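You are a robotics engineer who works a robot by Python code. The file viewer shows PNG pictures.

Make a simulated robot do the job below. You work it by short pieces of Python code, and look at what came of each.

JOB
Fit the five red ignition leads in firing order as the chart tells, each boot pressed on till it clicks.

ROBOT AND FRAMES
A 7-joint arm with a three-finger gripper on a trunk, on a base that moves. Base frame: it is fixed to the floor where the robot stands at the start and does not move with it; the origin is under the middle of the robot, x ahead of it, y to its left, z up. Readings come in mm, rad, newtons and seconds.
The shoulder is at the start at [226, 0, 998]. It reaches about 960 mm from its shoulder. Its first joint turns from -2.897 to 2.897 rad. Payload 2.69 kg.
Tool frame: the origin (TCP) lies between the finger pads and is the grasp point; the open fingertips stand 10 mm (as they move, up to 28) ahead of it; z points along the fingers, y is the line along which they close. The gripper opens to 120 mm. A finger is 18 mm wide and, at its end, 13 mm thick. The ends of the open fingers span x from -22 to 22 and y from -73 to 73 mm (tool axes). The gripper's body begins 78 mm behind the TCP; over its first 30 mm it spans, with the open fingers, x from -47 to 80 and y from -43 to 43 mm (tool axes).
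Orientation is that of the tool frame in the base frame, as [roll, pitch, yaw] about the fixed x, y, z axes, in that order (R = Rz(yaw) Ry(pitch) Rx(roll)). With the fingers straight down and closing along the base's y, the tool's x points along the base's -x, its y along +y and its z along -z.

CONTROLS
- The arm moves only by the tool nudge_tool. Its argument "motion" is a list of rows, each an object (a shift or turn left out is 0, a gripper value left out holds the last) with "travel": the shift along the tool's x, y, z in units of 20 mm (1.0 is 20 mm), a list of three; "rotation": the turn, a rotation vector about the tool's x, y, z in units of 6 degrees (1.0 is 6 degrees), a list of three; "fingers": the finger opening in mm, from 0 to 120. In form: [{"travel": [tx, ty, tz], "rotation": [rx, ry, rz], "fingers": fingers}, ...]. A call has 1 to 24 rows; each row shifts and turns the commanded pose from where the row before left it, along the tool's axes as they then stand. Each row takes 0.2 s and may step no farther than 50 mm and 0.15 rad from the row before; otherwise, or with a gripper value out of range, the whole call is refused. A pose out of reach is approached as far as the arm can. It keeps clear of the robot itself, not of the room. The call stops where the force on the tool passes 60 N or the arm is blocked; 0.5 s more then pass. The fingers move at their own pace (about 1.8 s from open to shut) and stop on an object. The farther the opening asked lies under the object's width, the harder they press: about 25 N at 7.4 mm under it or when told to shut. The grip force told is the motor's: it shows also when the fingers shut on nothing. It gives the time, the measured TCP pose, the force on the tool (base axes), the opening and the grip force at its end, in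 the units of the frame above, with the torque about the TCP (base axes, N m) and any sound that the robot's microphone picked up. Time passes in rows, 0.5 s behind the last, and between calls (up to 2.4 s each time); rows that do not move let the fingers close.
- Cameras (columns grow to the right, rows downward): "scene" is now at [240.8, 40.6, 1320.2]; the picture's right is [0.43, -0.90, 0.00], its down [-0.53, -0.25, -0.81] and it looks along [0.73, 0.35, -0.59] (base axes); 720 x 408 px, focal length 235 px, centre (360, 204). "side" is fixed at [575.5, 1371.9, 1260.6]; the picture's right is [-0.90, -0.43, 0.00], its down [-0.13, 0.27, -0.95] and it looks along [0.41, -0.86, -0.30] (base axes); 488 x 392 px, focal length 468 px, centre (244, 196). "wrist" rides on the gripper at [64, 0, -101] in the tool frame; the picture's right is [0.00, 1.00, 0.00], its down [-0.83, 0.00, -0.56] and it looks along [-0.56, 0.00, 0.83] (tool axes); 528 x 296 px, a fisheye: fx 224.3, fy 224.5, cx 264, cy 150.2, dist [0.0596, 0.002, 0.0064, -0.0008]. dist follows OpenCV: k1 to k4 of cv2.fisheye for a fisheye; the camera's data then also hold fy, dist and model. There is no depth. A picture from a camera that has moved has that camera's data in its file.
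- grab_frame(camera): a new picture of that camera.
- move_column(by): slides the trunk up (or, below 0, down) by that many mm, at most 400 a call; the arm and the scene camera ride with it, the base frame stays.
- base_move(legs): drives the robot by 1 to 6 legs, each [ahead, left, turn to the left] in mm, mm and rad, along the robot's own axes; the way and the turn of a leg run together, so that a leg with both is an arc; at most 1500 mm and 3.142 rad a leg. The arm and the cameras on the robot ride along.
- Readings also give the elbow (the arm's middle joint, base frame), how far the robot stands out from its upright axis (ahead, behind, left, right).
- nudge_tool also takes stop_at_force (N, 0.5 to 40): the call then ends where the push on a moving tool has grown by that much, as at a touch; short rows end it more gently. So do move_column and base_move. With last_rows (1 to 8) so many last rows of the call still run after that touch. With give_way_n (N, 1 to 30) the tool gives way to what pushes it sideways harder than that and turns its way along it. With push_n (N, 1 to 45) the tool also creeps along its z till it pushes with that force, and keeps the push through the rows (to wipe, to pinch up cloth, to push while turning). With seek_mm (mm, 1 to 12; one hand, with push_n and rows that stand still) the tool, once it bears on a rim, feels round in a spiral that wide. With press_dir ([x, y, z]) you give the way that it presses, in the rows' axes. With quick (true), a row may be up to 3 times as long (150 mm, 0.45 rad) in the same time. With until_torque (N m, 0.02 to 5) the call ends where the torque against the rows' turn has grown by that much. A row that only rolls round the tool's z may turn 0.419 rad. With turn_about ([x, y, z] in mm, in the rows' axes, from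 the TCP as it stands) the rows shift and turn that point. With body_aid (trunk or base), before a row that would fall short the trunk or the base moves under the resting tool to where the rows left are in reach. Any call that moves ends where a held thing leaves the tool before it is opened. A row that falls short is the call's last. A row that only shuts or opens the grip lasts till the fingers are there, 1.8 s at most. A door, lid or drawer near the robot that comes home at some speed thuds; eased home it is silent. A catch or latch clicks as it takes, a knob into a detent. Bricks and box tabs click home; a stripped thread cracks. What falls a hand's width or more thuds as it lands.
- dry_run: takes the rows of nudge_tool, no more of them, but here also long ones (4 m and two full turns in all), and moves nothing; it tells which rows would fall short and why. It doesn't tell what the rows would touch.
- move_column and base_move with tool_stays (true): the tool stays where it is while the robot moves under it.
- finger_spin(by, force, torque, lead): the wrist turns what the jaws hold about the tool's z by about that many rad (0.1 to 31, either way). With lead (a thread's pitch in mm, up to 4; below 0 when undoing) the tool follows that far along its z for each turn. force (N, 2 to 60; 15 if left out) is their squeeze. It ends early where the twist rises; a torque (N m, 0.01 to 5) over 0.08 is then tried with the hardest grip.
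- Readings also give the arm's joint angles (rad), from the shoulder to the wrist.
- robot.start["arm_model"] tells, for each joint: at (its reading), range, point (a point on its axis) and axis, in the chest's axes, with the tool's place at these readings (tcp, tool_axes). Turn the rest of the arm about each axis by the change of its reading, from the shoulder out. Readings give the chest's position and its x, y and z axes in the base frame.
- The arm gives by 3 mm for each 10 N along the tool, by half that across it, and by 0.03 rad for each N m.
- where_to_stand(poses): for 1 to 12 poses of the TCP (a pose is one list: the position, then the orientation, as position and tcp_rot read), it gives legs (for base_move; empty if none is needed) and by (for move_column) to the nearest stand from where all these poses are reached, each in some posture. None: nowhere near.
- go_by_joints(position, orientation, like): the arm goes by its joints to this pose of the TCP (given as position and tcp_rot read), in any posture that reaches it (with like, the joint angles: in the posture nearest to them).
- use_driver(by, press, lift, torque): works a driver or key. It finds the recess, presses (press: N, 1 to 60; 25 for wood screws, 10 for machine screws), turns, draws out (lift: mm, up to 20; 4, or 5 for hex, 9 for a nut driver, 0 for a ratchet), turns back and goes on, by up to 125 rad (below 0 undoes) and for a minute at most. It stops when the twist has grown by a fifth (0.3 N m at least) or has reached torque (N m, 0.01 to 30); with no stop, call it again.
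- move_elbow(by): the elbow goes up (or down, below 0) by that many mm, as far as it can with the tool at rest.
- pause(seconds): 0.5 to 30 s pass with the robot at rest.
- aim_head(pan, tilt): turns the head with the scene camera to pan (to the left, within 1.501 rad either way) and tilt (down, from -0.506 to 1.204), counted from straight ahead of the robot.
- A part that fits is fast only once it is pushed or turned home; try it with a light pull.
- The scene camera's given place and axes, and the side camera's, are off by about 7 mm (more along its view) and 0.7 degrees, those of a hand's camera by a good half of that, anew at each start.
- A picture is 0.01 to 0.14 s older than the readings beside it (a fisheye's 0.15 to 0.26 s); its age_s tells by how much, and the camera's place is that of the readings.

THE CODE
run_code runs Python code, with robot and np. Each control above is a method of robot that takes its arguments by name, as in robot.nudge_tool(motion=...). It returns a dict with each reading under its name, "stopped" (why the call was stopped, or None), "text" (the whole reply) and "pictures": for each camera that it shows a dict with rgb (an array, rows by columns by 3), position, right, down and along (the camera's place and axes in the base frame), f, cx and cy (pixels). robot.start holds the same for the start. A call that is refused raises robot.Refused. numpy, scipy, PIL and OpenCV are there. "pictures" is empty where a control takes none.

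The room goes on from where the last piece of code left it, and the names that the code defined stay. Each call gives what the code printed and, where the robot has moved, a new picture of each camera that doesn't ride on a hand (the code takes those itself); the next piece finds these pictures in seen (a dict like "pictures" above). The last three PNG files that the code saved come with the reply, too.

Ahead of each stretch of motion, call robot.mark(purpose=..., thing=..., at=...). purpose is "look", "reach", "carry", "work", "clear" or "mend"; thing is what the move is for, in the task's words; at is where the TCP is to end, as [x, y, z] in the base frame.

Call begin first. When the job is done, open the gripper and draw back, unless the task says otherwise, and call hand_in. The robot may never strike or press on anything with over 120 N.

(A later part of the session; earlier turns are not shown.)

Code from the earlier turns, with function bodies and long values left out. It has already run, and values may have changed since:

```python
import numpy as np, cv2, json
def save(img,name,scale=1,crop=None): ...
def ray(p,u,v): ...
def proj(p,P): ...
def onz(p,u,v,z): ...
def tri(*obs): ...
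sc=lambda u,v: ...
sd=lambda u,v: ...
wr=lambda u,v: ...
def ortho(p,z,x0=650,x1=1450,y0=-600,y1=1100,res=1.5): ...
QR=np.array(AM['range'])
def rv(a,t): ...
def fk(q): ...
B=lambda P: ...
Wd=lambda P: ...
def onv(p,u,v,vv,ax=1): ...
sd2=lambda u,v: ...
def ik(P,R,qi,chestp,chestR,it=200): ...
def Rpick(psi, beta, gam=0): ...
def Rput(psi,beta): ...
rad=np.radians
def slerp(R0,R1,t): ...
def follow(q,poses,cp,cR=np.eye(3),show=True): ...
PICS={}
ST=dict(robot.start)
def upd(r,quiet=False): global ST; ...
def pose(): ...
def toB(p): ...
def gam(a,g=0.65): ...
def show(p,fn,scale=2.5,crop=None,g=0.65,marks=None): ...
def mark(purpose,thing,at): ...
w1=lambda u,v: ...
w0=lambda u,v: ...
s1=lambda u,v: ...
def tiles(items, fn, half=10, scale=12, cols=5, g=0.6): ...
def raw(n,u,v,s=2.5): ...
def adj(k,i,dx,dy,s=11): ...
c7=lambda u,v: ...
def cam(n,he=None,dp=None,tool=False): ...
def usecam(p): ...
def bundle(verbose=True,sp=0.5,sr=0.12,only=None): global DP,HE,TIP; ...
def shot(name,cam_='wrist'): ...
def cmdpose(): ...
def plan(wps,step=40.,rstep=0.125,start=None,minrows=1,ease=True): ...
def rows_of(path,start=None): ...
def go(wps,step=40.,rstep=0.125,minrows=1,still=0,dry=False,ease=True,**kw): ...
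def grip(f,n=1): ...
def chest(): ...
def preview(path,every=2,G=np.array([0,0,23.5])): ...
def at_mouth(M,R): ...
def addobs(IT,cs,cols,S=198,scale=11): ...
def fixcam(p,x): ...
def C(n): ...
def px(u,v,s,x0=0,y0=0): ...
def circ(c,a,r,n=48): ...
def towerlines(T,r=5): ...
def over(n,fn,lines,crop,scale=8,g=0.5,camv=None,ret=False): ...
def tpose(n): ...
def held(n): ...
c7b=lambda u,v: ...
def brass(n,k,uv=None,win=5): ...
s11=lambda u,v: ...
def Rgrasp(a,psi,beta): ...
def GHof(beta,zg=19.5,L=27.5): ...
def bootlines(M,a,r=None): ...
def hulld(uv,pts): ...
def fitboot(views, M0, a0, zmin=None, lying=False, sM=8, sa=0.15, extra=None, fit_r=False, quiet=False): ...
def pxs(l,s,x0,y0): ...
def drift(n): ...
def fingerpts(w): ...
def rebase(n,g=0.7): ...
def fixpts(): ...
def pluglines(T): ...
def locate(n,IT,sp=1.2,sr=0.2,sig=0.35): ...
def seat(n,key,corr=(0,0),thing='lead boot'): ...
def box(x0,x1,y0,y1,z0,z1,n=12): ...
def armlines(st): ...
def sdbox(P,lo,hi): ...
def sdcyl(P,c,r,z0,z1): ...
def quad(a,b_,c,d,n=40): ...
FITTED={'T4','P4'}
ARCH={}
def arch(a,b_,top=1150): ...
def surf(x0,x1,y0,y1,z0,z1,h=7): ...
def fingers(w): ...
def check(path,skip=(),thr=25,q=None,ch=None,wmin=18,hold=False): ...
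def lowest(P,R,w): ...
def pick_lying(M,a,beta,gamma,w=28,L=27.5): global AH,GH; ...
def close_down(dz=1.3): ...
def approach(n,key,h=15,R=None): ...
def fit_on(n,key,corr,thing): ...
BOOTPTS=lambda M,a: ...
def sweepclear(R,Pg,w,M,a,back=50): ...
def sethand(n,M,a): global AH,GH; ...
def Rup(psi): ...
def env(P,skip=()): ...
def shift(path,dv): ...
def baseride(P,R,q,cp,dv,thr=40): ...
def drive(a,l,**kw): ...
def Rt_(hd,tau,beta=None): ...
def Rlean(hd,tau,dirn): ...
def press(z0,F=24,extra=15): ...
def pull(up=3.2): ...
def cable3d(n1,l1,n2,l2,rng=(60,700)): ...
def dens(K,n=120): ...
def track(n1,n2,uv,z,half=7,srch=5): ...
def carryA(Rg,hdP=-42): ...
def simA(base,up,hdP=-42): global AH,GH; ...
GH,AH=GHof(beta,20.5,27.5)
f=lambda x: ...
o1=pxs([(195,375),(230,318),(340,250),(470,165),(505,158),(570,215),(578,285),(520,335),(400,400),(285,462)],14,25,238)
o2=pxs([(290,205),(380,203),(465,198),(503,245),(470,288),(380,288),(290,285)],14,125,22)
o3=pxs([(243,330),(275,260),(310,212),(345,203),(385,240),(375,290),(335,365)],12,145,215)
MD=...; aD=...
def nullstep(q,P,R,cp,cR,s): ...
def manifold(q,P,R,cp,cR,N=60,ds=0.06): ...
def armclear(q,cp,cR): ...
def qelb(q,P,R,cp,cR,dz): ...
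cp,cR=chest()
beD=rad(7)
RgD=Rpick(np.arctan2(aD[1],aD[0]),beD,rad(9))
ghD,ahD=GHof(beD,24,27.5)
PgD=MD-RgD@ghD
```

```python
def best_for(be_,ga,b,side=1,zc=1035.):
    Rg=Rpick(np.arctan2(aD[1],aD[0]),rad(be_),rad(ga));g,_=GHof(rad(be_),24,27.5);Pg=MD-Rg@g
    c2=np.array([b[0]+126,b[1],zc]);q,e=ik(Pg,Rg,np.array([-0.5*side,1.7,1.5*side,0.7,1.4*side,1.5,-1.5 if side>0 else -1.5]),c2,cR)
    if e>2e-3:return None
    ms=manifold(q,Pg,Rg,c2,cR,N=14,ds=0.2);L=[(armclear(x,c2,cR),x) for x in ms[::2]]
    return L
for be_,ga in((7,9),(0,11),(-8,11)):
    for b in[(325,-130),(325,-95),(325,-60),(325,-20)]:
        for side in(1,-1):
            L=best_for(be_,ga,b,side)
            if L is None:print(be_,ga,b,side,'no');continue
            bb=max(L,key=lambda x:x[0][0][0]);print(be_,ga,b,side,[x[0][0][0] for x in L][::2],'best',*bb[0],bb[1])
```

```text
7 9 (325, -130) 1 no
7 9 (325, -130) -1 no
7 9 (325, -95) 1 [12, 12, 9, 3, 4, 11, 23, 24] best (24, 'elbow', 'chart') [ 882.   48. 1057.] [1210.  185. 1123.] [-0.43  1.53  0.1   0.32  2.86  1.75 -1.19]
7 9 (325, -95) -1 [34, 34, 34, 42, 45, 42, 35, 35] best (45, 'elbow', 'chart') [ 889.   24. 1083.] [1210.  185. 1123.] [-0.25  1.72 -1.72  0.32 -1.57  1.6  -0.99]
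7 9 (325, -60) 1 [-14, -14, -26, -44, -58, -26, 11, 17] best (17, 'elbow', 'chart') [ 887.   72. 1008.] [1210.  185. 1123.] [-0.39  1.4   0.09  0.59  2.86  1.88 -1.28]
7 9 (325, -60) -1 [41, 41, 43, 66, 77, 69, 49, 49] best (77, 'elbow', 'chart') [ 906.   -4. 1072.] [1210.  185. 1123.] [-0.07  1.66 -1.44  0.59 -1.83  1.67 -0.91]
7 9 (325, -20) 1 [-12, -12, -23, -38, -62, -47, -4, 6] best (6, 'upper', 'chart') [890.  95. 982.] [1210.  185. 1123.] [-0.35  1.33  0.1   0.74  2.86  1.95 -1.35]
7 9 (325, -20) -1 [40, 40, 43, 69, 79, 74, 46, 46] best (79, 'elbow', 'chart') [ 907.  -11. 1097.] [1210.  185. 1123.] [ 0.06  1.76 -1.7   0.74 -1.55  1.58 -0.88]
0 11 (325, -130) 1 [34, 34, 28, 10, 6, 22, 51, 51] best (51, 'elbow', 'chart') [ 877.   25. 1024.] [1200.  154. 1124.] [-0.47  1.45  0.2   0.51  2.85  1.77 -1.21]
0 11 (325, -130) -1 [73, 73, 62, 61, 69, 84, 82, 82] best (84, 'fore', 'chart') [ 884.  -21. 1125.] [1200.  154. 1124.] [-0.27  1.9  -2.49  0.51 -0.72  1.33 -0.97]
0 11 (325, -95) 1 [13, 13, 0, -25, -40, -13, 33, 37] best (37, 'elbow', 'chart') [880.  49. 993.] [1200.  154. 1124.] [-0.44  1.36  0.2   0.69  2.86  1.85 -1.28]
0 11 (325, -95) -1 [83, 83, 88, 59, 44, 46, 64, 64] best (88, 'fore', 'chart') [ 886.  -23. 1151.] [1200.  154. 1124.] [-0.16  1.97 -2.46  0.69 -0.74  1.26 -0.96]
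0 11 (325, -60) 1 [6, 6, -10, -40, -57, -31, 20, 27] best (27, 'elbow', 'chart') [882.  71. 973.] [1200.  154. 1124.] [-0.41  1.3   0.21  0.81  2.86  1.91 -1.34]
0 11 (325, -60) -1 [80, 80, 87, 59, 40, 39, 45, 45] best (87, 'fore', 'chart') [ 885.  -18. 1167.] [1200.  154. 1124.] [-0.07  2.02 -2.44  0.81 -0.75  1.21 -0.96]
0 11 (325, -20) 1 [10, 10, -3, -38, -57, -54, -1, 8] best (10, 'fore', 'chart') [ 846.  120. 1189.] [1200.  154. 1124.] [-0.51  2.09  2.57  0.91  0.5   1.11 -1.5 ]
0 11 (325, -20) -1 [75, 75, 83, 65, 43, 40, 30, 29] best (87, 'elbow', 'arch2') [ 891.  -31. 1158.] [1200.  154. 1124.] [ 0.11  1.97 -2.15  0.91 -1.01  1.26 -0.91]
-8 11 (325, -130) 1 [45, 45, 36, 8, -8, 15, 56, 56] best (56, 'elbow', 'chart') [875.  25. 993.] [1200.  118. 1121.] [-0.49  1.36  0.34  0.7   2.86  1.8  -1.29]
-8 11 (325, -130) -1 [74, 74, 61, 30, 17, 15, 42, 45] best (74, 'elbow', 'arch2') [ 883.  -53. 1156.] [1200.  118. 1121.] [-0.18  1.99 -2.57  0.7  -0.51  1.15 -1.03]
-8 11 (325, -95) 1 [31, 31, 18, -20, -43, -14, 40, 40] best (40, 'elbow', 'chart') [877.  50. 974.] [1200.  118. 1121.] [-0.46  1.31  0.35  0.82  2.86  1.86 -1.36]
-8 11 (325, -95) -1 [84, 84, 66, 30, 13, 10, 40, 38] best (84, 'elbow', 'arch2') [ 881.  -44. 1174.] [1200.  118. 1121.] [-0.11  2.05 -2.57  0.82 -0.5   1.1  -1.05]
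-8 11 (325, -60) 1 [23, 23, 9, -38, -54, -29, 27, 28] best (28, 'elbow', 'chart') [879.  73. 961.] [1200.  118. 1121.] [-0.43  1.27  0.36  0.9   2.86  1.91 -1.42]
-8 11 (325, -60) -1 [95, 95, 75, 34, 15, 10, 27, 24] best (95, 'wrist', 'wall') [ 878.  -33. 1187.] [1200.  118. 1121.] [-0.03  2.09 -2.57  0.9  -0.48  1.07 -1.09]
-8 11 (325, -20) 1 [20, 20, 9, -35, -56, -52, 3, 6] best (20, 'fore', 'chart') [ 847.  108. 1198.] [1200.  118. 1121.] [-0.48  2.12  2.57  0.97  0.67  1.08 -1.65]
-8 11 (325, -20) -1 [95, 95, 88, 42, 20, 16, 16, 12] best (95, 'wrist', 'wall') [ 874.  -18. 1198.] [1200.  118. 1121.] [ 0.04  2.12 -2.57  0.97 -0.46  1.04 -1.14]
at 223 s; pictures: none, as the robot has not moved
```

```python
P0,R0=cmdpose();cp,cR=chest();GHs,AHs=GH.copy(),AH.copy()
def simD(b,be_=0,ga=13,Pm=(880,-40,1010),dz=200,show_=False):
    d=np.array([b[0]+126-cp[0],b[1]-cp[1],0]);c2=cp+d
    Rg=Rpick(np.arctan2(aD[1],aD[0]),rad(be_),rad(ga));g,_=GHof(rad(be_),24,27.5);Pg=MD-Rg@g;Pp=Pg-Rg[:,2]*60
    Rm=slerp(R0,Rg,0.7);Pm=np.array(Pm,float)
    w1=[(P0-R0[:,2]*40,R0,27),((850,-140,1030),slerp(R0,Rg,0.3),28),(Pm,Rm,28)]
    print('--- base',b,be_,ga,'drive',d.round());p1=plan(w1,start=(P0,R0));q=check(p1,skip=('T2',),thr=35)
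    if dz:q=qelb(q,Pm,Rm,cp,cR,dz);print('elbow moved',q,*armclear(q,cp,cR))
    print('drive',[armclear(q,cp+d*t,cR)[0] for t in(0.33,0.66,1)]);check([(Pm+d,Rm,28)],q=q,ch=(c2,cR),thr=50)
    w2=[((1150,100,985),slerp(Rm,Rg,0.7),28),(Pp,Rg,28),(Pg,Rg,26)]
    p2=plan(w2,start=(Pm+d,Rm));q2=check(p2,q=q,ch=(c2,cR),thr=55);print(q2)
    return w1,w2,d,Rg,Pg,q2
for b,dz in(((320,-135),0),((320,-135),200),((320,-160),200),((320,-160),0)):_=simD(b,dz=dz)
```

```text
--- base (320, -135) 0 13 drive [146.  50.   0.]
rows 13 ik err 0.000 qmin [-1.3   1.68  1.1   2.05  1.71  1.48 -1.91] qmax [-1.13  1.88  1.37  2.53  2.34  1.72 -1.66] end elbow [ 531.  147. 1090.] wrist [ 780.  -82. 1219.]
fing-arch2 4@0; fing-TC 19@0; fing-cap 19@0; fing-archC 25@0; fing-T1 29@0
drive [(133, 'wrist', 'arch2'), (107, 'fore', 'chart'), (61, 'fore', 'chart')]
rows 1 ik err 0.000 qmin [-1.29  1.68  1.13  2.05  1.71  1.72 -1.91] qmax [-1.29  1.68  1.13  2.05  1.71  1.72 -1.91] end elbow [ 677.  197. 1090.] wrist [ 926.  -32. 1219.]
fing-P1 33@0; fing-block 40@0; fing-cover 47@0
rows 11 ik err 0.000 qmin [-1.28  1.63  1.13  0.51  1.69  1.53 -1.9 ] qmax [-0.68  1.69  1.3   2.    1.73  1.72 -1.39] end elbow [ 846.   64. 1063.] wrist [1192.  154. 1122.]
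fore-chart -42@5; elbow-chart -4@6; fing-board -1@10; fing-table -1@10; upper-chart 4@6; body-board 6@10; fing-cover 23@2; cam-board 33@10; fing-block 36@1; fing-P1 37@0; flange-board 47@10
[-0.69  1.63  1.3   0.54  1.73  1.53 -1.4 ]
--- base (320, -135) 0 13 drive [146.  50.   0.]
rows 13 ik err 0.000 qmin [-1.3   1.68  1.1   2.05  1.71  1.48 -1.91] qmax [-1.13  1.88  1.37  2.53  2.34  1.72 -1.66] end elbow [ 531.  147. 1090.] wrist [ 780.  -82. 1219.]
fing-arch2 4@0; fing-TC 19@0; fing-cap 19@0; fing-archC 25@0; fing-T1 29@0
elbow moved [-1.46  2.16  1.38  2.05  1.39  1.22 -1.9 ] (159, 'wrist', 'arch2') [ 470.  103. 1241.] [ 780.  -82. 1219.]
drive [(133, 'wrist', 'arch2'), (113, 'wrist', 'arch2'), (100, 'wrist', 'arch2')]
rows 1 ik err 0.000 qmin [-1.46  2.16  1.38  2.05  1.39  1.22 -1.9 ] qmax [-1.46  2.16  1.38  2.05  1.39  1.22 -1.9 ] end elbow [ 616.  153. 1241.] wrist [ 926.  -32. 1219.]
fing-P1 33@0; fing-block 40@0; fing-cover 47@0
rows 11 ik err 0.000 qmin [-1.44  1.75  1.4   0.51  1.26  1.22 -1.89] qmax [-0.69  2.15  1.75  2.    1.38  1.47 -1.38] end elbow [ 843.   63. 1091.] wrist [1192.  154. 1122.]
fore-chart -9@6; fing-board -1@10; fing-table -1@10; body-board 6@10; elbow-chart 10@10; upper-chart 18@10; fing-cover 23@2; cam-board 33@10; fing-block 36@1; fing-P1 37@0; flange-board 47@10
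[-0.7   1.75  1.75  0.54  1.29  1.41 -1.39]
--- base (320, -160) 0 13 drive [146.  25.   0.]
rows 13 ik err 0.000 qmin [-1.3   1.68  1.1   2.05  1.71  1.48 -1.91] qmax [-1.13  1.88  1.37  2.53  2.34  1.72 -1.66] end elbow [ 531.  147. 1090.] wrist [ 780.  -82. 1219.]
fing-arch2 4@0; fing-TC 19@0; fing-cap 19@0; fing-archC 25@0; fing-T1 29@0
elbow moved [-1.46  2.16  1.38  2.05  1.39  1.22 -1.9 ] (159, 'wrist', 'arch2') [ 470.  103. 1241.] [ 780.  -82. 1219.]
drive [(129, 'wrist', 'arch2'), (102, 'wrist', 'arch2'), (83, 'wrist', 'arch2')]
rows 1 ik err 0.000 qmin [-1.46  2.16  1.38  2.05  1.39  1.22 -1.9 ] qmax [-1.46  2.16  1.38  2.05  1.39  1.22 -1.9 ] end elbow [ 616.  128. 1241.] wrist [ 926.  -57. 1219.]
fing-P1 20@0; fing-block 40@0; fing-cover 43@0
rows 12 ik err 0.003 qmin [-1.44  1.71  1.4   0.2   1.26  1.22 -1.88] qmax [-0.56  2.15  1.75  2.01  1.38  1.52 -1.19] end elbow [ 869.   -3. 1078.] wrist [1192.  154. 1122.]
fing-board -1@11; fing-table -1@11; fore-chart 6@6; body-board 6@11; fing-cover 14@2; fing-P1 20@0; fing-block 32@1; cam-board 33@11; elbow-chart 35@7; upper-chart 43@7; flange-board 47@11
[-0.56  1.71  1.75  0.2   1.29  1.46 -1.19]
--- base (320, -160) 0 13 drive [146.  25.   0.]
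rows 13 ik err 0.000 qmin [-1.3   1.68  1.1   2.05  1.71  1.48 -1.91] qmax [-1.13  1.88  1.37  2.53  2.34  1.72 -1.66] end elbow [ 531.  147. 1090.] wrist [ 780.  -82. 1219.]
fing-arch2 4@0; fing-TC 19@0; fing-cap 19@0; fing-archC 25@0; fing-T1 29@0
drive [(129, 'wrist', 'arch2'), (102, 'wrist', 'arch2'), (75, 'fore', 'chart')]
rows 1 ik err 0.000 qmin [-1.29  1.68  1.13  2.05  1.71  1.72 -1.91] qmax [-1.29  1.68  1.13  2.05  1.71  1.72 -1.91] end elbow [ 677.  172. 1090.] wrist [ 926.  -57. 1219.]
fing-P1 20@0; fing-block 40@0; fing-cover 43@0
rows 12 ik err 0.003 qmin [-1.29  1.67  1.13  0.2   1.7   1.5  -1.9 ] qmax [-0.56  1.73  1.3   2.01  1.73  1.72 -1.2 ] end elbow [ 869.   -4. 1078.] wrist [1192.  154. 1122.]
fore-chart -26@5; fing-board -1@11; fing-table -1@11; body-board 6@11; fing-cover 14@2; elbow-chart 15@6; fing-P1 20@0; upper-chart 23@6; fing-block 32@1; cam-board 33@11; flange-board 47@11
[-0.56  1.67  1.3   0.2   1.73  1.5  -1.2 ]
at 223 s; pictures: none, as the robot has not moved
```

```python
def simD2(b,be_=-6,ga=13,up=60,dz=200):
    d=np.array([b[0]+126-cp[0],b[1]-cp[1],0]);c2=cp+d
    Rg=Rpick(np.arctan2(aD[1],aD[0]),rad(be_),rad(ga));g,_=GHof(rad(be_),24,27.5);Pg=MD-Rg@g;Pp=Pg-Rg[:,2]*up
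    w1=[(P0-R0[:,2]*40,R0,27),((868,-130,1030),slerp(R0,Rg,0.2),28),((950,-25,1030),slerp(R0,Rg,0.55),28),((1035,65,995),slerp(R0,Rg,0.88),28),(Pp-d,Rg,28)]
    print('--- base',b,be_,ga,'drive',d.round(),'at',(Pp-d).round());p1=plan(w1,start=(P0,R0));q=check(p1,skip=('T2','arch2','TC'),thr=45)
    if dz:q=qelb(q,Pp-d,Rg,cp,cR,dz);print('elbow moved',q,*armclear(q,cp,cR))
    print('drive',[armclear(q,cp+d*t,cR)[0] for t in(0.33,0.66,1)])
    p2=plan([(Pg,Rg,26)],start=(Pp,Rg));q2=check(p2,q=q,ch=(c2,cR),thr=65);print(q2,'low',lowest(Pg,Rg,26))
    return w1,d,Rg,Pg,Pp,q2
for b,be_,dz in(((320,-150),0,200),((320,-165),-6,200),((320,-165),-6,0),((320,-185),-9,200),((320,-185),-9,0)):_=simD2(b,be_,dz=dz)
```

```text
--- base (320, -150) 0 13 drive [146.  35.   0.] at [1085.  118.  951.]
rows 18 ik err 0.000 qmin [-1.32  1.71  1.17  0.47  1.69  1.48 -1.69] qmax [-0.69  1.88  1.37  2.52  2.35  1.63 -1.34] end elbow [ 697.   11. 1096.] wrist [1032.  119. 1180.]
fore-chart 12@16; fing-cap 19@0; fing-archC 24@0; fing-T1 26@5; fing-T4 35@0; fing-arch4 40@0; fing-block 44@12
elbow moved [-0.68  1.88  1.99  0.47  1.01  1.45 -1.31] (22, 'fore', 'chart') [ 693.    4. 1129.] [1032.  119. 1180.]
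drive [(23, 'fore', 'chart'), (24, 'fore', 'chart'), (27, 'fore', 'chart')]
rows 5 ik err 0.000 qmin [-0.67  1.78  1.99  0.41  1.01  1.38 -1.31] qmax [-0.64  1.87  2.01  0.47  1.03  1.44 -1.29] end elbow [ 852.   32. 1096.] wrist [1192.  154. 1122.]
fing-board -1@4; fing-table -1@4; body-board 6@4; fore-chart 26@0; cam-board 33@4; elbow-chart 36@2; upper-chart 44@2; flange-board 47@4
[-0.64  1.78  2.01  0.41  1.03  1.38 -1.29] low 859.2182699071961
--- base (320, -165) -6 13 drive [146.  20.   0.] at [1085.  124.  950.]
rows 17 ik err 0.000 qmin [-1.31  1.71  1.18  0.6   1.76  1.48 -1.71] qmax [-0.73  1.88  1.37  2.52  2.34  1.64 -1.43] end elbow [ 689.   24. 1093.] wrist [1032.  101. 1178.]
fore-chart 19@16; fing-cap 19@0; fing-archC 25@0; fing-T1 27@5; fing-T4 35@0; fing-arch4 40@0; fing-block 43@11
elbow moved [-0.71  1.91  2.    0.6   1.09  1.38 -1.4 ] (30, 'fore', 'chart') [ 683.   13. 1141.] [1032.  101. 1178.]
drive [(32, 'fore', 'chart'), (35, 'fore', 'chart'), (39, 'fore', 'chart')]
rows 5 ik err 0.000 qmin [-0.71  1.81  2.01  0.52  1.09  1.32 -1.4 ] qmax [-0.67  1.9   2.03  0.6   1.11  1.37 -1.37] end elbow [ 844.   26. 1105.] wrist [1191.  127. 1120.]
fing-table -2@4; fing-board -0@4; body-board 7@4; cam-board 35@4; fore-chart 37@1; elbow-chart 46@3; flange-board 47@4; upper-chart 54@3
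[-0.67  1.81  2.03  0.52  1.11  1.32 -1.37] low 858.3229760621218
--- base (320, -165) -6 13 drive [146.  20.   0.] at [1085.  124.  950.]
rows 17 ik err 0.000 qmin [-1.31  1.71  1.18  0.6   1.76  1.48 -1.71] qmax [-0.73  1.88  1.37  2.52  2.34  1.64 -1.43] end elbow [ 689.   24. 1093.] wrist [1032.  101. 1178.]
fore-chart 19@16; fing-cap 19@0; fing-archC 25@0; fing-T1 27@5; fing-T4 35@0; fing-arch4 40@0; fing-block 43@11
drive [(20, 'fore', 'chart'), (24, 'fore', 'chart'), (29, 'fore', 'chart')]
rows 5 ik err 0.000 qmin [-0.73  1.64  1.33  0.52  1.77  1.5  -1.43] qmax [-0.69  1.7   1.35  0.6   1.79  1.57 -1.39] end elbow [ 846.   34. 1066.] wrist [1191.  127. 1120.]
fing-table -2@4; fing-board -0@4; body-board 7@4; elbow-chart 30@0; fore-chart 31@0; cam-board 35@4; upper-chart 38@0; flange-board 47@4
[-0.69  1.64  1.35  0.52  1.79  1.5  -1.39] low 858.3229760621218
--- base (320, -185) -9 13 drive [146.  -0.   0.] at [1085.  140.  950.]
rows 18 ik err 0.000 qmin [-1.31  1.71  1.19  0.59  1.8   1.48 -1.72] qmax [-0.73  1.88  1.37  2.52  2.35  1.64 -1.42] end elbow [ 689.   23. 1093.] wrist [1032.  104. 1176.]
fore-chart 17@17; fing-cap 19@0; fing-archC 24@0; fing-T1 26@5; fing-T4 35@0; fing-arch4 40@0; fing-block 41@12
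elbow moved [-0.71  1.91  2.02  0.59  1.13  1.37 -1.4 ] (28, 'fore', 'chart') [ 684.   12. 1140.] [1032.  104. 1176.]
drive [(36, 'fore', 'chart'), (46, 'fore', 'chart'), (57, 'fore', 'chart')]
rows 5 ik err 0.000 qmin [-0.7   1.8   2.02  0.48  1.13  1.31 -1.4 ] qmax [-0.66  1.9   2.04  0.58  1.15  1.36 -1.35] end elbow [ 847.    3. 1101.] wrist [1191.  113. 1119.]
fing-table -2@4; fing-board -0@4; body-board 7@4; cam-board 36@4; flange-board 46@4; fore-chart 57@0
[-0.66  1.8   2.04  0.48  1.15  1.31 -1.35] low 857.8944288181609
--- base (320, -185) -9 13 drive [146.  -0.   0.] at [1085.  140.  950.]
rows 18 ik err 0.000 qmin [-1.31  1.71  1.19  0.59  1.8   1.48 -1.72] qmax [-0.73  1.88  1.37  2.52  2.35  1.64 -1.42] end elbow [ 689.   23. 1093.] wrist [1032.  104. 1176.]
fore-chart 17@17; fing-cap 19@0; fing-archC 24@0; fing-T1 26@5; fing-T4 35@0; fing-arch4 40@0; fing-block 41@12
drive [(25, 'fore', 'chart'), (36, 'fore', 'chart'), (48, 'fore', 'chart')]
rows 5 ik err 0.000 qmin [-0.73  1.64  1.34  0.48  1.81  1.47 -1.42] qmax [-0.68  1.7   1.36  0.58  1.83  1.56 -1.37] end elbow [ 849.    9. 1067.] wrist [1191.  113. 1119.]
fing-table -2@4; fing-board -0@4; body-board 7@4; cam-board 36@4; flange-board 46@4; fore-chart 50@0; elbow-chart 50@0; upper-chart 58@0
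[-0.68  1.64  1.36  0.48  1.83  1.47 -1.37] low 857.8944288181609
at 223 s; pictures: none, as the robot has not moved
```

```python
beD=rad(-9);gaD=rad(12);RgD=Rpick(np.arctan2(aD[1],aD[0]),beD,gaD);ghD,ahD=GHof(beD,24,27.5);PgD=MD-RgD@ghD;PpD=PgD-RgD[:,2]*58
P0,R0=cmdpose();Pm=np.array([1066,80,995.]);d=np.array([148,-3,0.])
w1=[(P0-R0[:,2]*36,R0,27),((872,-132,1030),slerp(R0,RgD,0.22),28),((955,-25,1032),slerp(R0,RgD,0.6),28),(Pm,RgD,28)]
path=go(w1,dry=True);q=check(path,skip=('T2','arch2','TC'),thr=60)
print([armclear(q,cp+d*t,cR)[0] for t in(0.33,0.66,1)]);check([(Pm+d*t,RgD,28) for t in(0.5,1)],q=q,ch=(cp+d,cR),thr=50)
check(plan([(PpD,RgD,28),(PgD,RgD,26)],start=(Pm+d,RgD)),q=q,ch=(cp+d,cR),thr=60)
mark('clear','plug 2 lead boot on the cap',w1[0][0])
grip(23)
mark('reach','lead for plug 1, first boot',PgD)
r=go(w1,step=34,rstep=0.115)
shot('w71');shot('s71','scene');shot('d71','side');print(drift('w71'))
show(PICS['w71'],'a.png',2.5);show(PICS['s71'],'b.png',3,(60,60,480,360));show(PICS['d71'],'c.png',3.5,(140,20,488,290))
```

```text
16 every row is in reach
rows 16 ik err 0.000 qmin [-1.28  1.76  1.19  0.85  1.77  1.48 -1.75] qmax [-0.79  1.88  1.37  2.51  2.34  1.69 -1.62] end elbow [ 673.   39. 1111.] wrist [1017.   44. 1222.]
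fing-cap 19@0; fing-T1 23@5; fing-archC 25@0; fing-T4 35@0; fing-arch4 40@0; fing-cover 48@13; fing-block 49@12; fing-T3 51@6; fing-arch3 55@4; fore-chart 59@15; body-arch3 60@8
[(54, 'fore', 'chart'), (51, 'fore', 'chart'), (46, 'elbow', 'chart')]
rows 2 ik err 0.000 qmin [-1.05  1.72  1.26  0.85  1.72  1.69 -1.79] qmax [-0.79  1.76  1.32  1.28  1.76  1.74 -1.62] end elbow [ 821.   36. 1111.] wrist [1165.   41. 1222.]
fore-chart 13@0; fing-board 30@1; elbow-chart 46@1; fing-cover 49@0
rows 7 ik err 0.000 qmin [-0.79  1.65  1.32  0.4   1.77  1.48 -1.59] qmax [-0.64  1.76  1.37  0.82  1.82  1.68 -1.33] end elbow [ 857.   -4. 1070.] wrist [1196.  113. 1120.]
fing-table -2@6; fing-board -0@6; body-board 5@6; cam-board 34@6; flange-board 44@6; elbow-chart 47@0; fore-chart 49@1; upper-chart 55@0
P [ 906.3 -195.2 1003.2] z [ 0.87  0.15 -0.47] x [0.46 0.09 0.88] F [-0.4  0.4  0.8] T [ 0.02 -0.02  0.  ] w 23.0 g 0.0 stop None
  q [-1.131, 1.848, 1.395, 2.438, 2.349, 1.456, -1.639] elbow [ 581.  110. 1138.] chest [ 300. -185. 1035.]
  >> mean force: [-0.35, -0.57, -0.5]
  >> joints allow a turn about the tool's z of: [4.887, -2.094]
P [1064.1   80.3  988.8] z [ 0.2   0.15 -0.97] x [-0.01  0.99  0.15] F [-0.2 -0.   0.2] T [-0.    0.02  0.04] w 28.0 g 0.1 stop None
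  q [-0.798, 1.756, 1.321, 0.853, 1.756, 1.693, -1.618] elbow [ 673.   40. 1108.] chest [ 300. -185. 1034.]
  >> joints allow a turn about the tool's z of: [4.538, -1.396]
  rows 18 off [-1.9  0.3 -6.2] [-0.39  0.81  0.07]
(array([-1.9,  1.3, -3.9]), array([-0.51,  0.75,  0.45]))
at 228 s; pictures: scene, side, a.png, b.png, c.png
```

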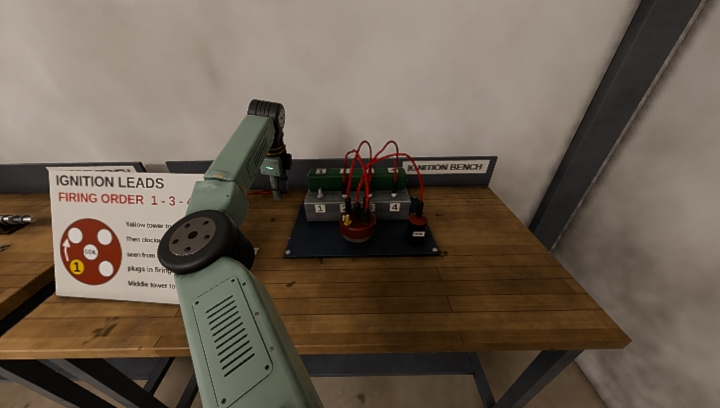

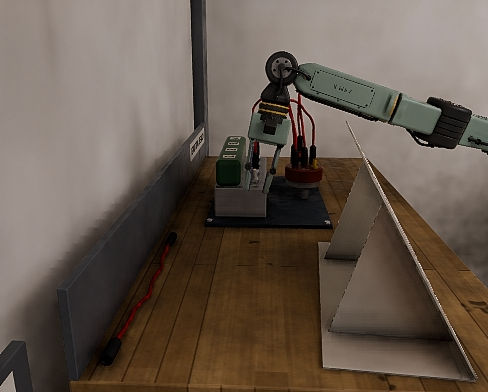

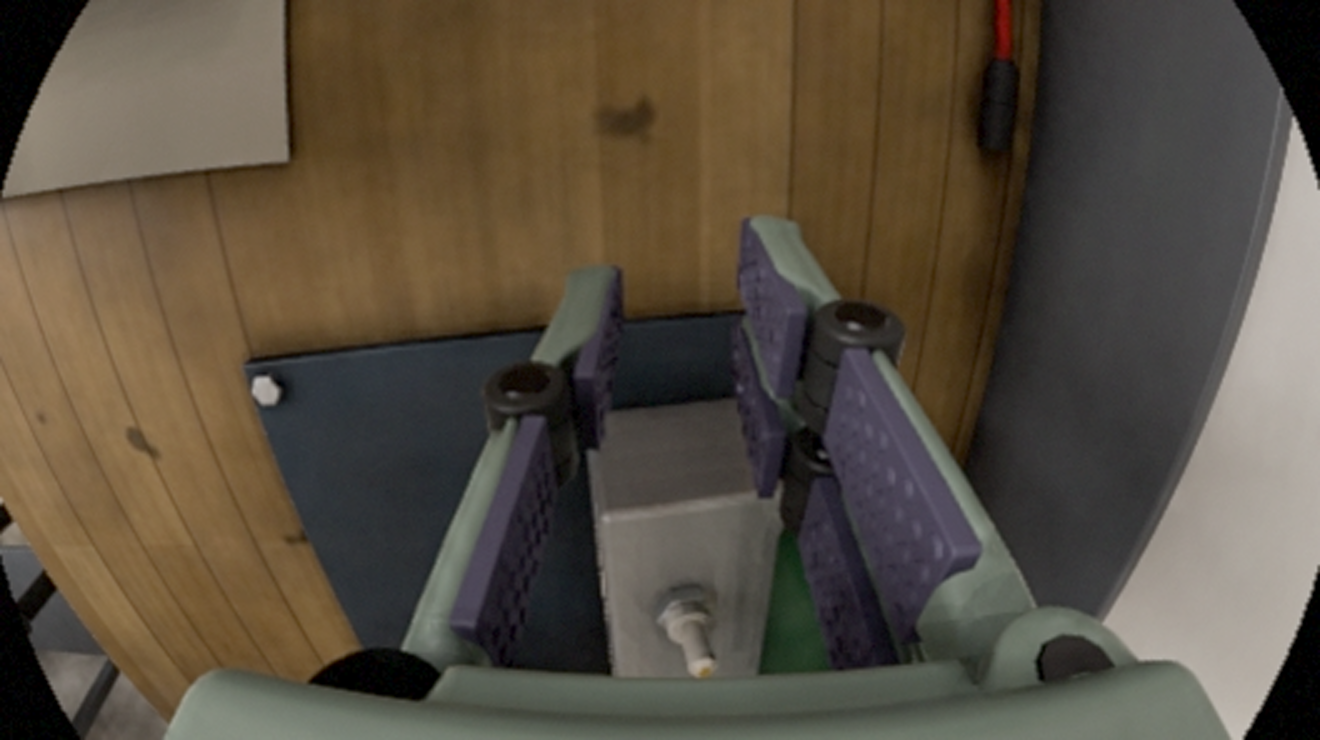

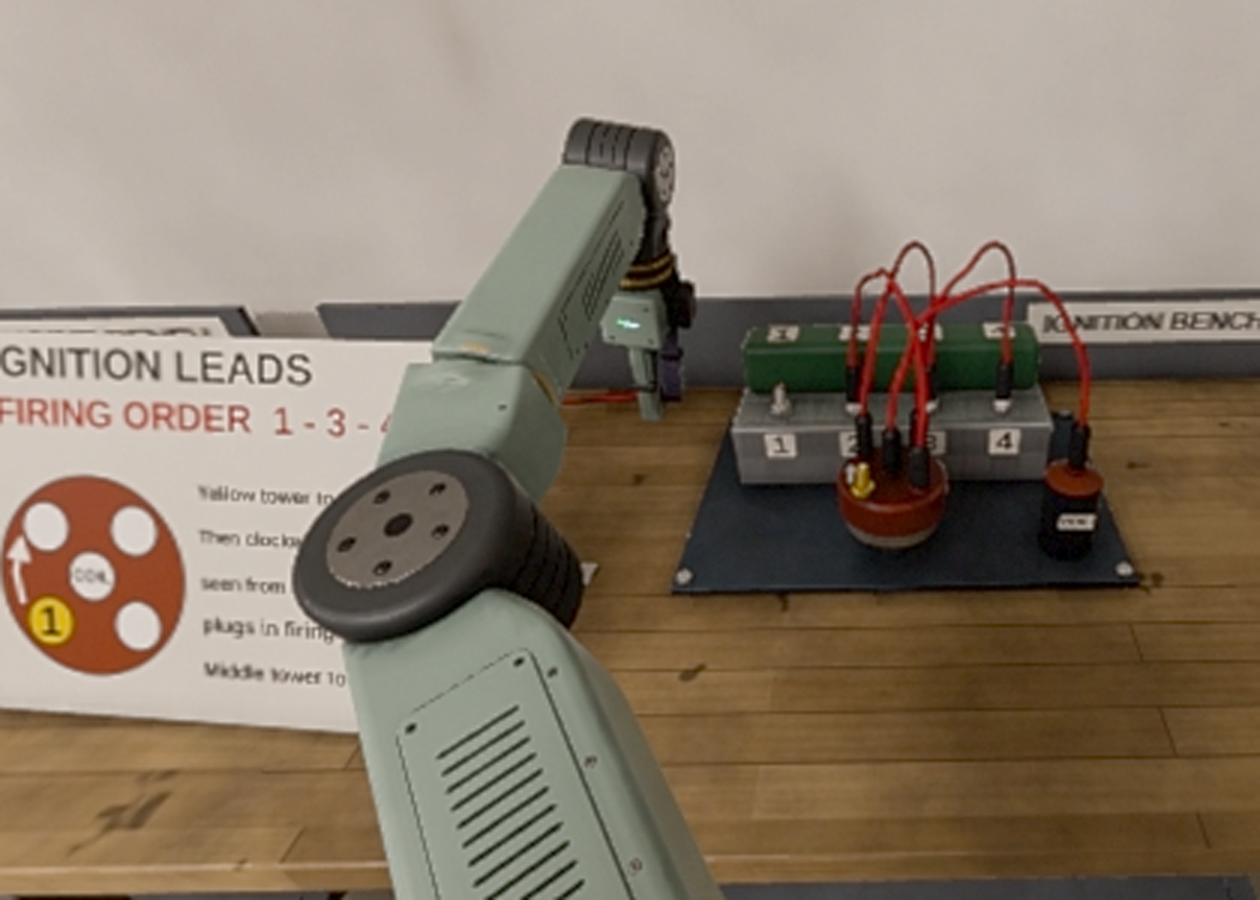

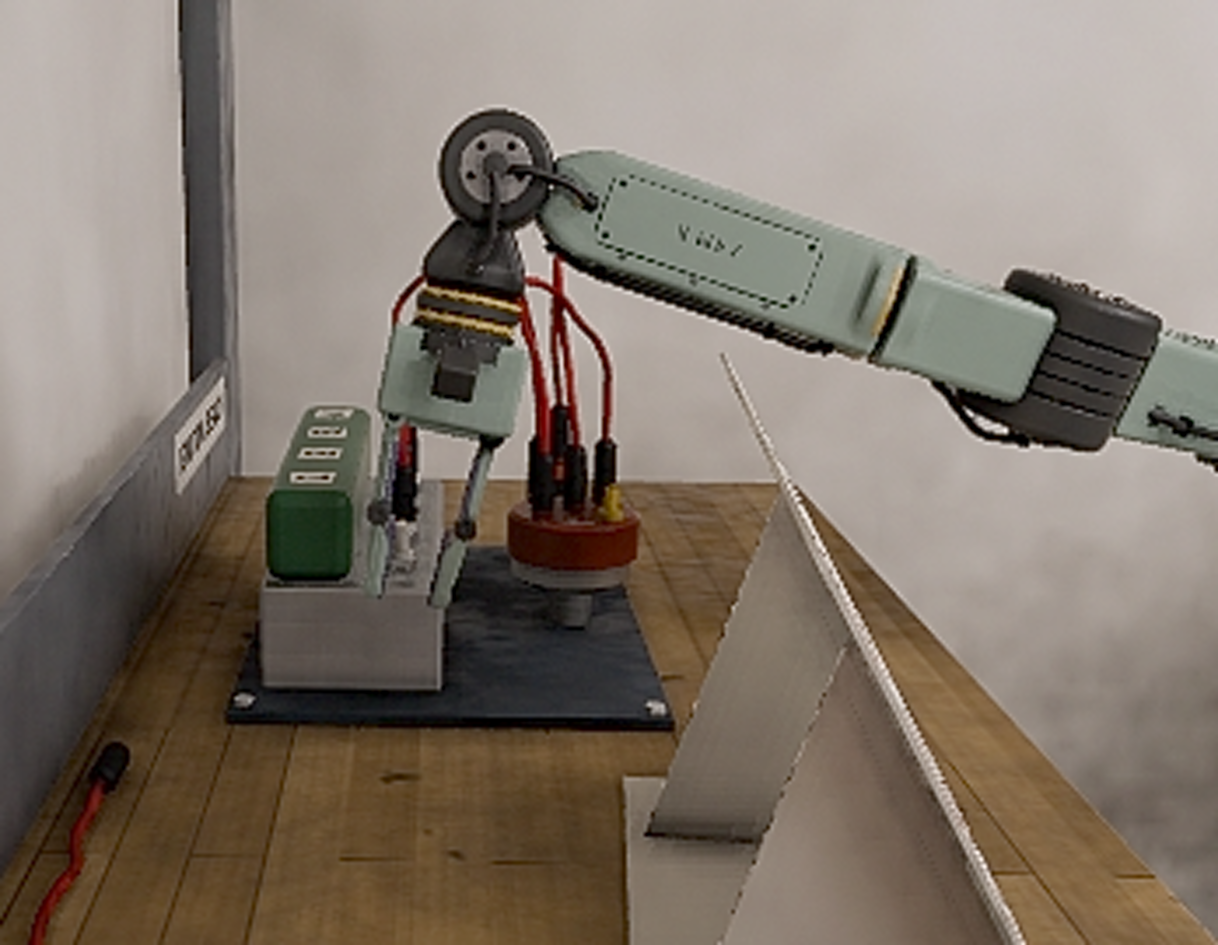

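```python
r=drive(148,0)
shot('w72');shot('s72','scene');shot('d72','side');rebase('w72',1.0)
print(ST['robot x, y, heading'],check([(pose()[0],pose()[1],28)],thr=60))
over('w72','a.png',bootlines(MD,aD),(180,0,400,200),5);show(PICS['s72'],'b.png',3,(60,60,480,360))
```

```text
P [1208.8   83.8  989.8] z [ 0.2   0.15 -0.97] x [-0.02  0.99  0.15] F [-0.7  0.1  0.1] T [ 0.    0.03 -0.02] w 28.0 g 0.1 stop None
  q [-0.799, 1.756, 1.321, 0.857, 1.756, 1.691, -1.62] elbow [ 817.   41. 1108.] chest [ 446. -185. 1034.]
rows 1 ik err 0.000 qmin [-0.8   1.76  1.32  0.85  1.76  1.69 -1.62] qmax [-0.8   1.76  1.32  0.85  1.76  1.69 -1.62] end elbow [ 818.   41. 1109.] wrist [1163.   49. 1218.]
fing-board 35@0; elbow-chart 43@0; fore-chart 44@0; upper-chart 51@0; body-cover 59@0
[365.7, -54.8, 0.371] [-0.8   1.76  1.32  0.85  1.76  1.69 -1.62]
at 229 s; pictures: scene, side, a.png, b.png
```

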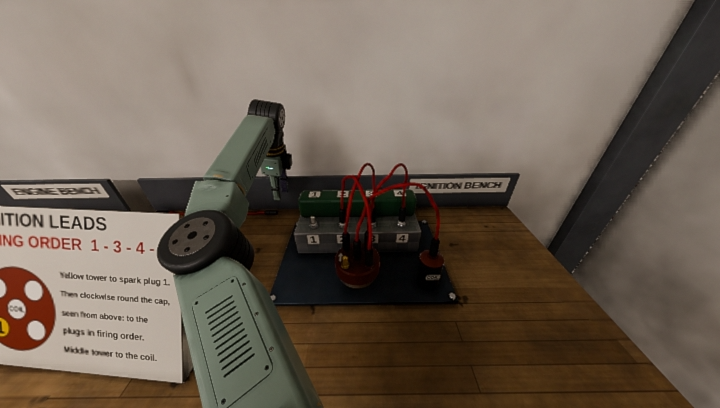

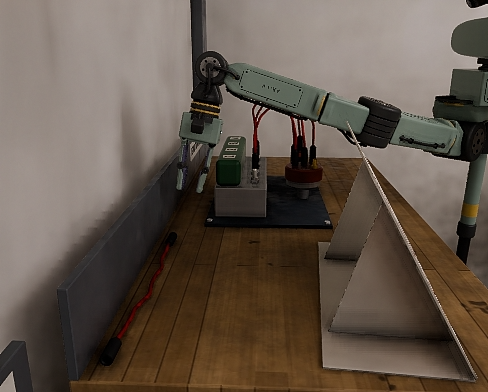

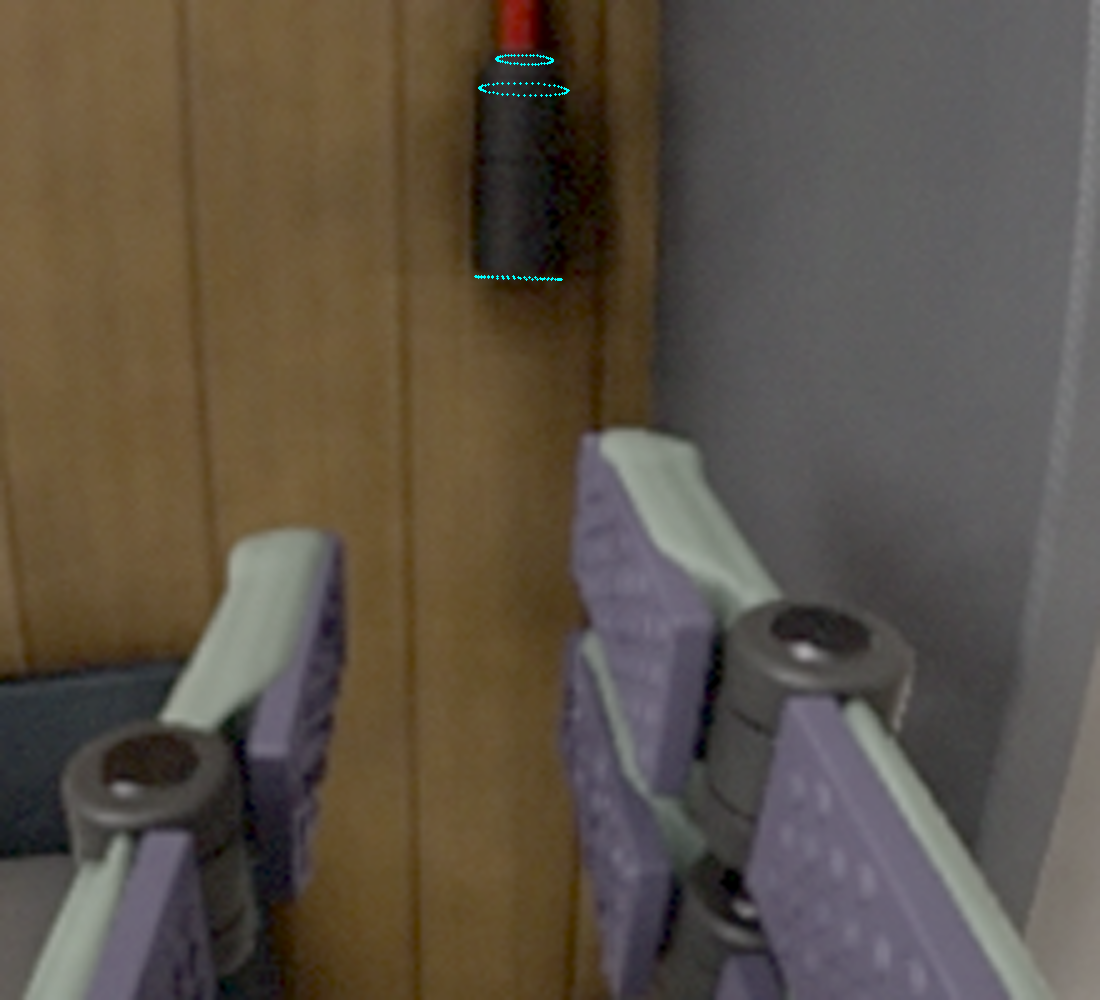

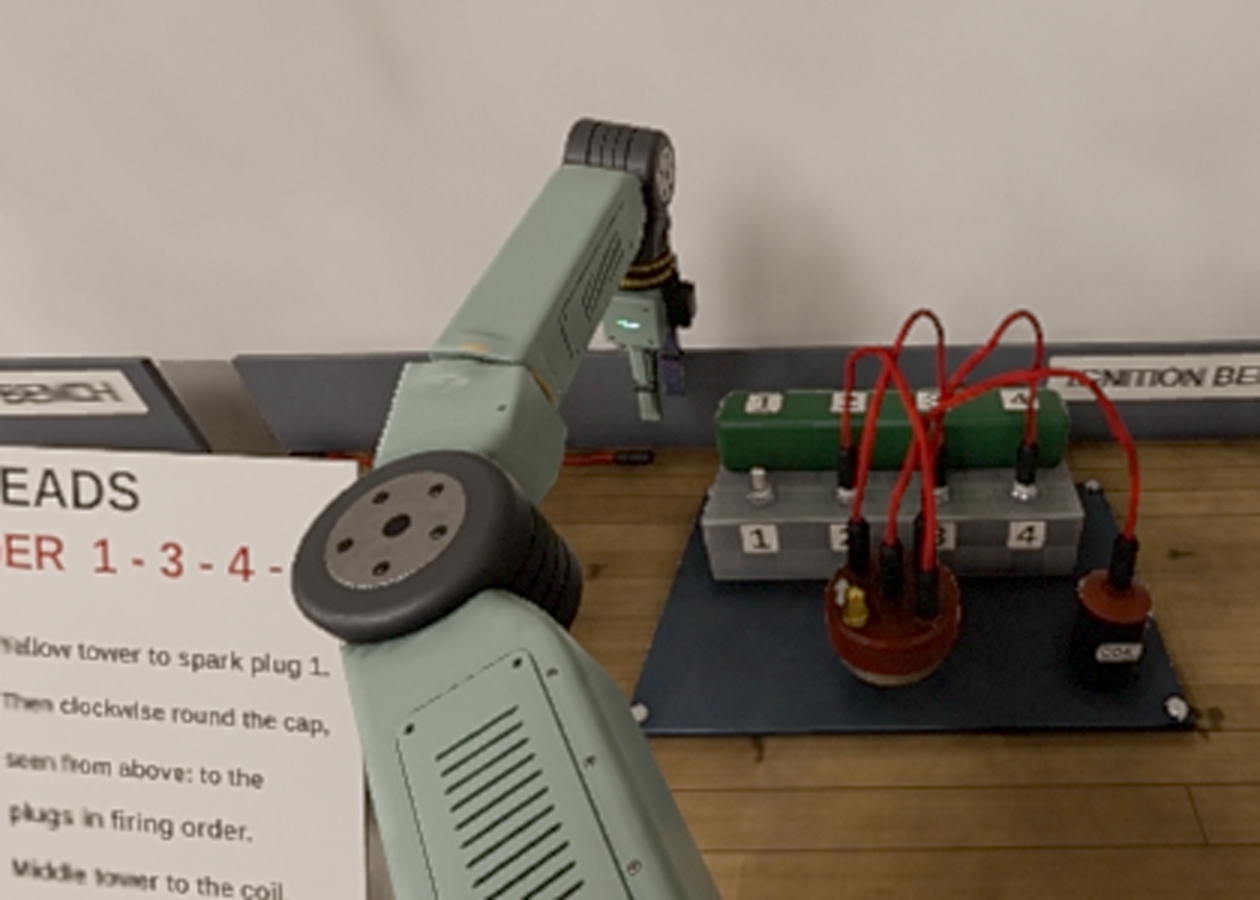

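```python
o72=pxs([(476,100),(474,180),(473,262),(490,277),(545,278),(563,200),(566,95)],5,180,0)
M1,a1=fitboot([(C('w72'),o72,px(519,54,5,180,0))],MD,aD,zmin=859.8,lying=True,sM=3,sa=0.05)
print('board foot',[onz(C('w72'),*px(u,v,5,180,0),860).round(1) for u,v in((662,20),(658,250),(653,400))])
print('board top',[onz(C('w72'),*px(u,v,5,180,0),z).round(1) for z in(982,992) for u,v in((1090,20),(1060,400),(1022,680))])
cp,cR=chest()
for be_,ga in((-9,12),(-8,11),(-8,10),(-7,11)):
    Rg=Rpick(np.arctan2(a1[1],a1[0]),rad(be_),rad(ga));g,_=GHof(rad(be_),25.5,27.5);Pg=M1-Rg@g
    print(be_,ga,lowest(Pg,Rg,26),lowest(Pg,Rg,18));path=go([(Pg-Rg[:,2]*45,Rg,27),(Pg+Rg[:,2]*3,Rg,26)],dry=True);check(path,thr=50)
```

```text
M [1249.   125.4  868.9] a [-0.01 -1.   -0.  ] r 8.71 sd [0.41 0.26 0.68 0.01 0.01 0.05] cost 0.9
board foot [array([1282.7,  181.2,  860. ]), array([1283.2,  131.5,  860. ]), array([1283.6,   98.4,  860. ])]
board top [array([1288.6,  164.6,  982. ]), array([1289.6,  117.5,  982. ]), array([1291.5,   79.2,  982. ]), array([1279.6,  161.7,  992. ]), array([1280.5,  118.8,  992. ]), array([1282.3,   83.9,  992. ])]
-9 12 859.7372641959201 860.5689109591913
7 every row is in reach
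rows 7 ik err 0.000 qmin [-0.78  1.65  1.33  0.39  1.76  1.48 -1.59] qmax [-0.63  1.76  1.38  0.81  1.82  1.68 -1.34] end elbow [ 857.   -4. 1070.] wrist [1196.  113. 1118.]
fing-table -3@6; fing-board -0@6; body-board 5@6; cam-board 34@6; flange-board 43@6; elbow-chart 45@0; fore-chart 45@0
-8 11 860.3146106689107 861.077846650417
7 every row is in reach
rows 7 ik err 0.006 qmin [-0.78  1.67  1.33  0.2   1.76  1.47 -1.58] qmax [-0.54  1.76  1.4   0.8   1.8   1.68 -1.23] end elbow [ 872.  -35. 1077.] wrist [1198.  116. 1119.]
fing-table -3@6; fing-board -0@6; body-board 3@6; cam-board 32@6; flange-board 41@6; elbow-chart 45@0; fore-chart 46@0
-8 10 860.7489340405982 861.443526751266
7 would fall short: row 4 (row 4: the arm is stretched; short by 7.0 mm and 0.0 rad; no clear posture reaches the last pose from here; it does with the base 100.0 mm ahead and 0.0 to the left; it does with the tool turned by [0.244, -0.105, 0.0] rad about the base axes; with body_aid the robot looks for a place from which the rows are in reach)
rows 7 ik err 0.022 qmin [-0.78  1.68  1.33  0.11  1.73  1.48 -1.58] qmax [-0.49  1.76  1.46  0.79  1.79  1.68 -1.19] end elbow [ 879.  -50. 1078.] wrist [1198.  115. 1119.]
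fing-table -2@6; fing-board -0@6; body-board 2@6; cam-board 30@6; flange-board 39@6; elbow-chart 46@0; fore-chart 47@0
-7 11 860.4618926477847 861.2251286292909
7 would fall short: row 5 (row 5: the arm is stretched; short by 12.0 mm and 0.0 rad; no clear posture reaches the last pose from here; it does with the base 100.0 mm ahead and 0.0 to the left; it does with the tool turned by [0.244, -0.105, 0.017] rad about the base axes; with body_aid the robot looks for a place from which the rows are in reach)
rows 7 ik err 0.014 qmin [-0.78  1.68  1.33  0.11  1.75  1.47 -1.58] qmax [-0.5   1.76  1.41  0.8   1.79  1.68 -1.19] end elbow [ 877.  -46. 1079.] wrist [1196.  120. 1119.]
fing-table -2@6; fing-board -0@6; body-board 3@6; cam-board 32@6; flange-board 42@6; elbow-chart 45@0; fore-chart 46@0
at 229 s; pictures: scene, side
```

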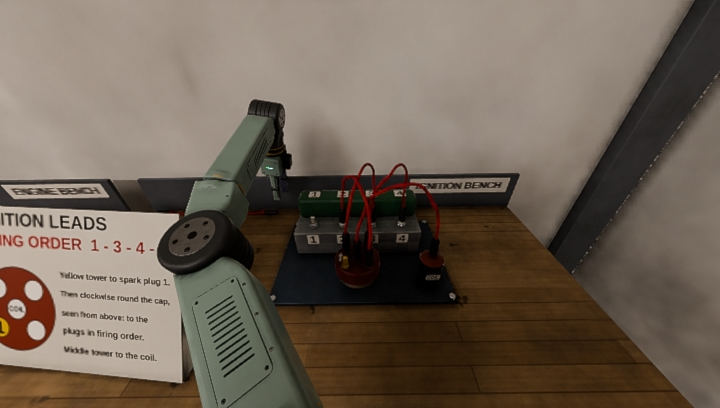

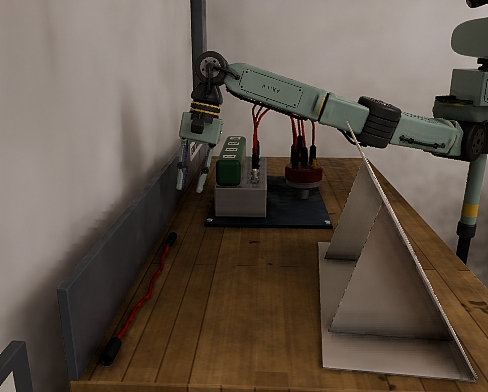

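```python
Rg=Rpick(np.arctan2(a1[1],a1[0]),beD,gaD);GH,AH=GHof(beD,25.5,27.5);Pg=M1-Rg@GH
r=go([(Pg-Rg[:,2]*35,Rg,26)],step=26)
shot('w73');shot('d73','side');print(drift('w73'))
over('w73','a.png',bootlines(M1,a1),(200,40,340,200),7);show(PICS['d73'],'b.png',7,(130,130,260,270),0.55)
```

```text
P [1237.6  143.   926.2] z [ 0.2   0.16 -0.97] x [-0.01  0.99  0.16] F [0.5 1.2 0.7] T [-0.01  0.01  0.  ] w 26.0 g 0.1 stop None
  q [-0.686, 1.693, 1.374, 0.513, 1.803, 1.541, -1.391] elbow [ 847.   12. 1085.] chest [ 447. -185. 1034.]
  >> joints allow a turn about the tool's z of: [4.363, -1.571]
  rows 7 off [ 0.8 -0.5 -1.2] [ 0.3   0.2  -0.34]
(array([1.2, 0.3, 1.9]), array([0.1 , 0.07, 0.01]))
at 231 s; pictures: scene, side, a.png, b.png
```

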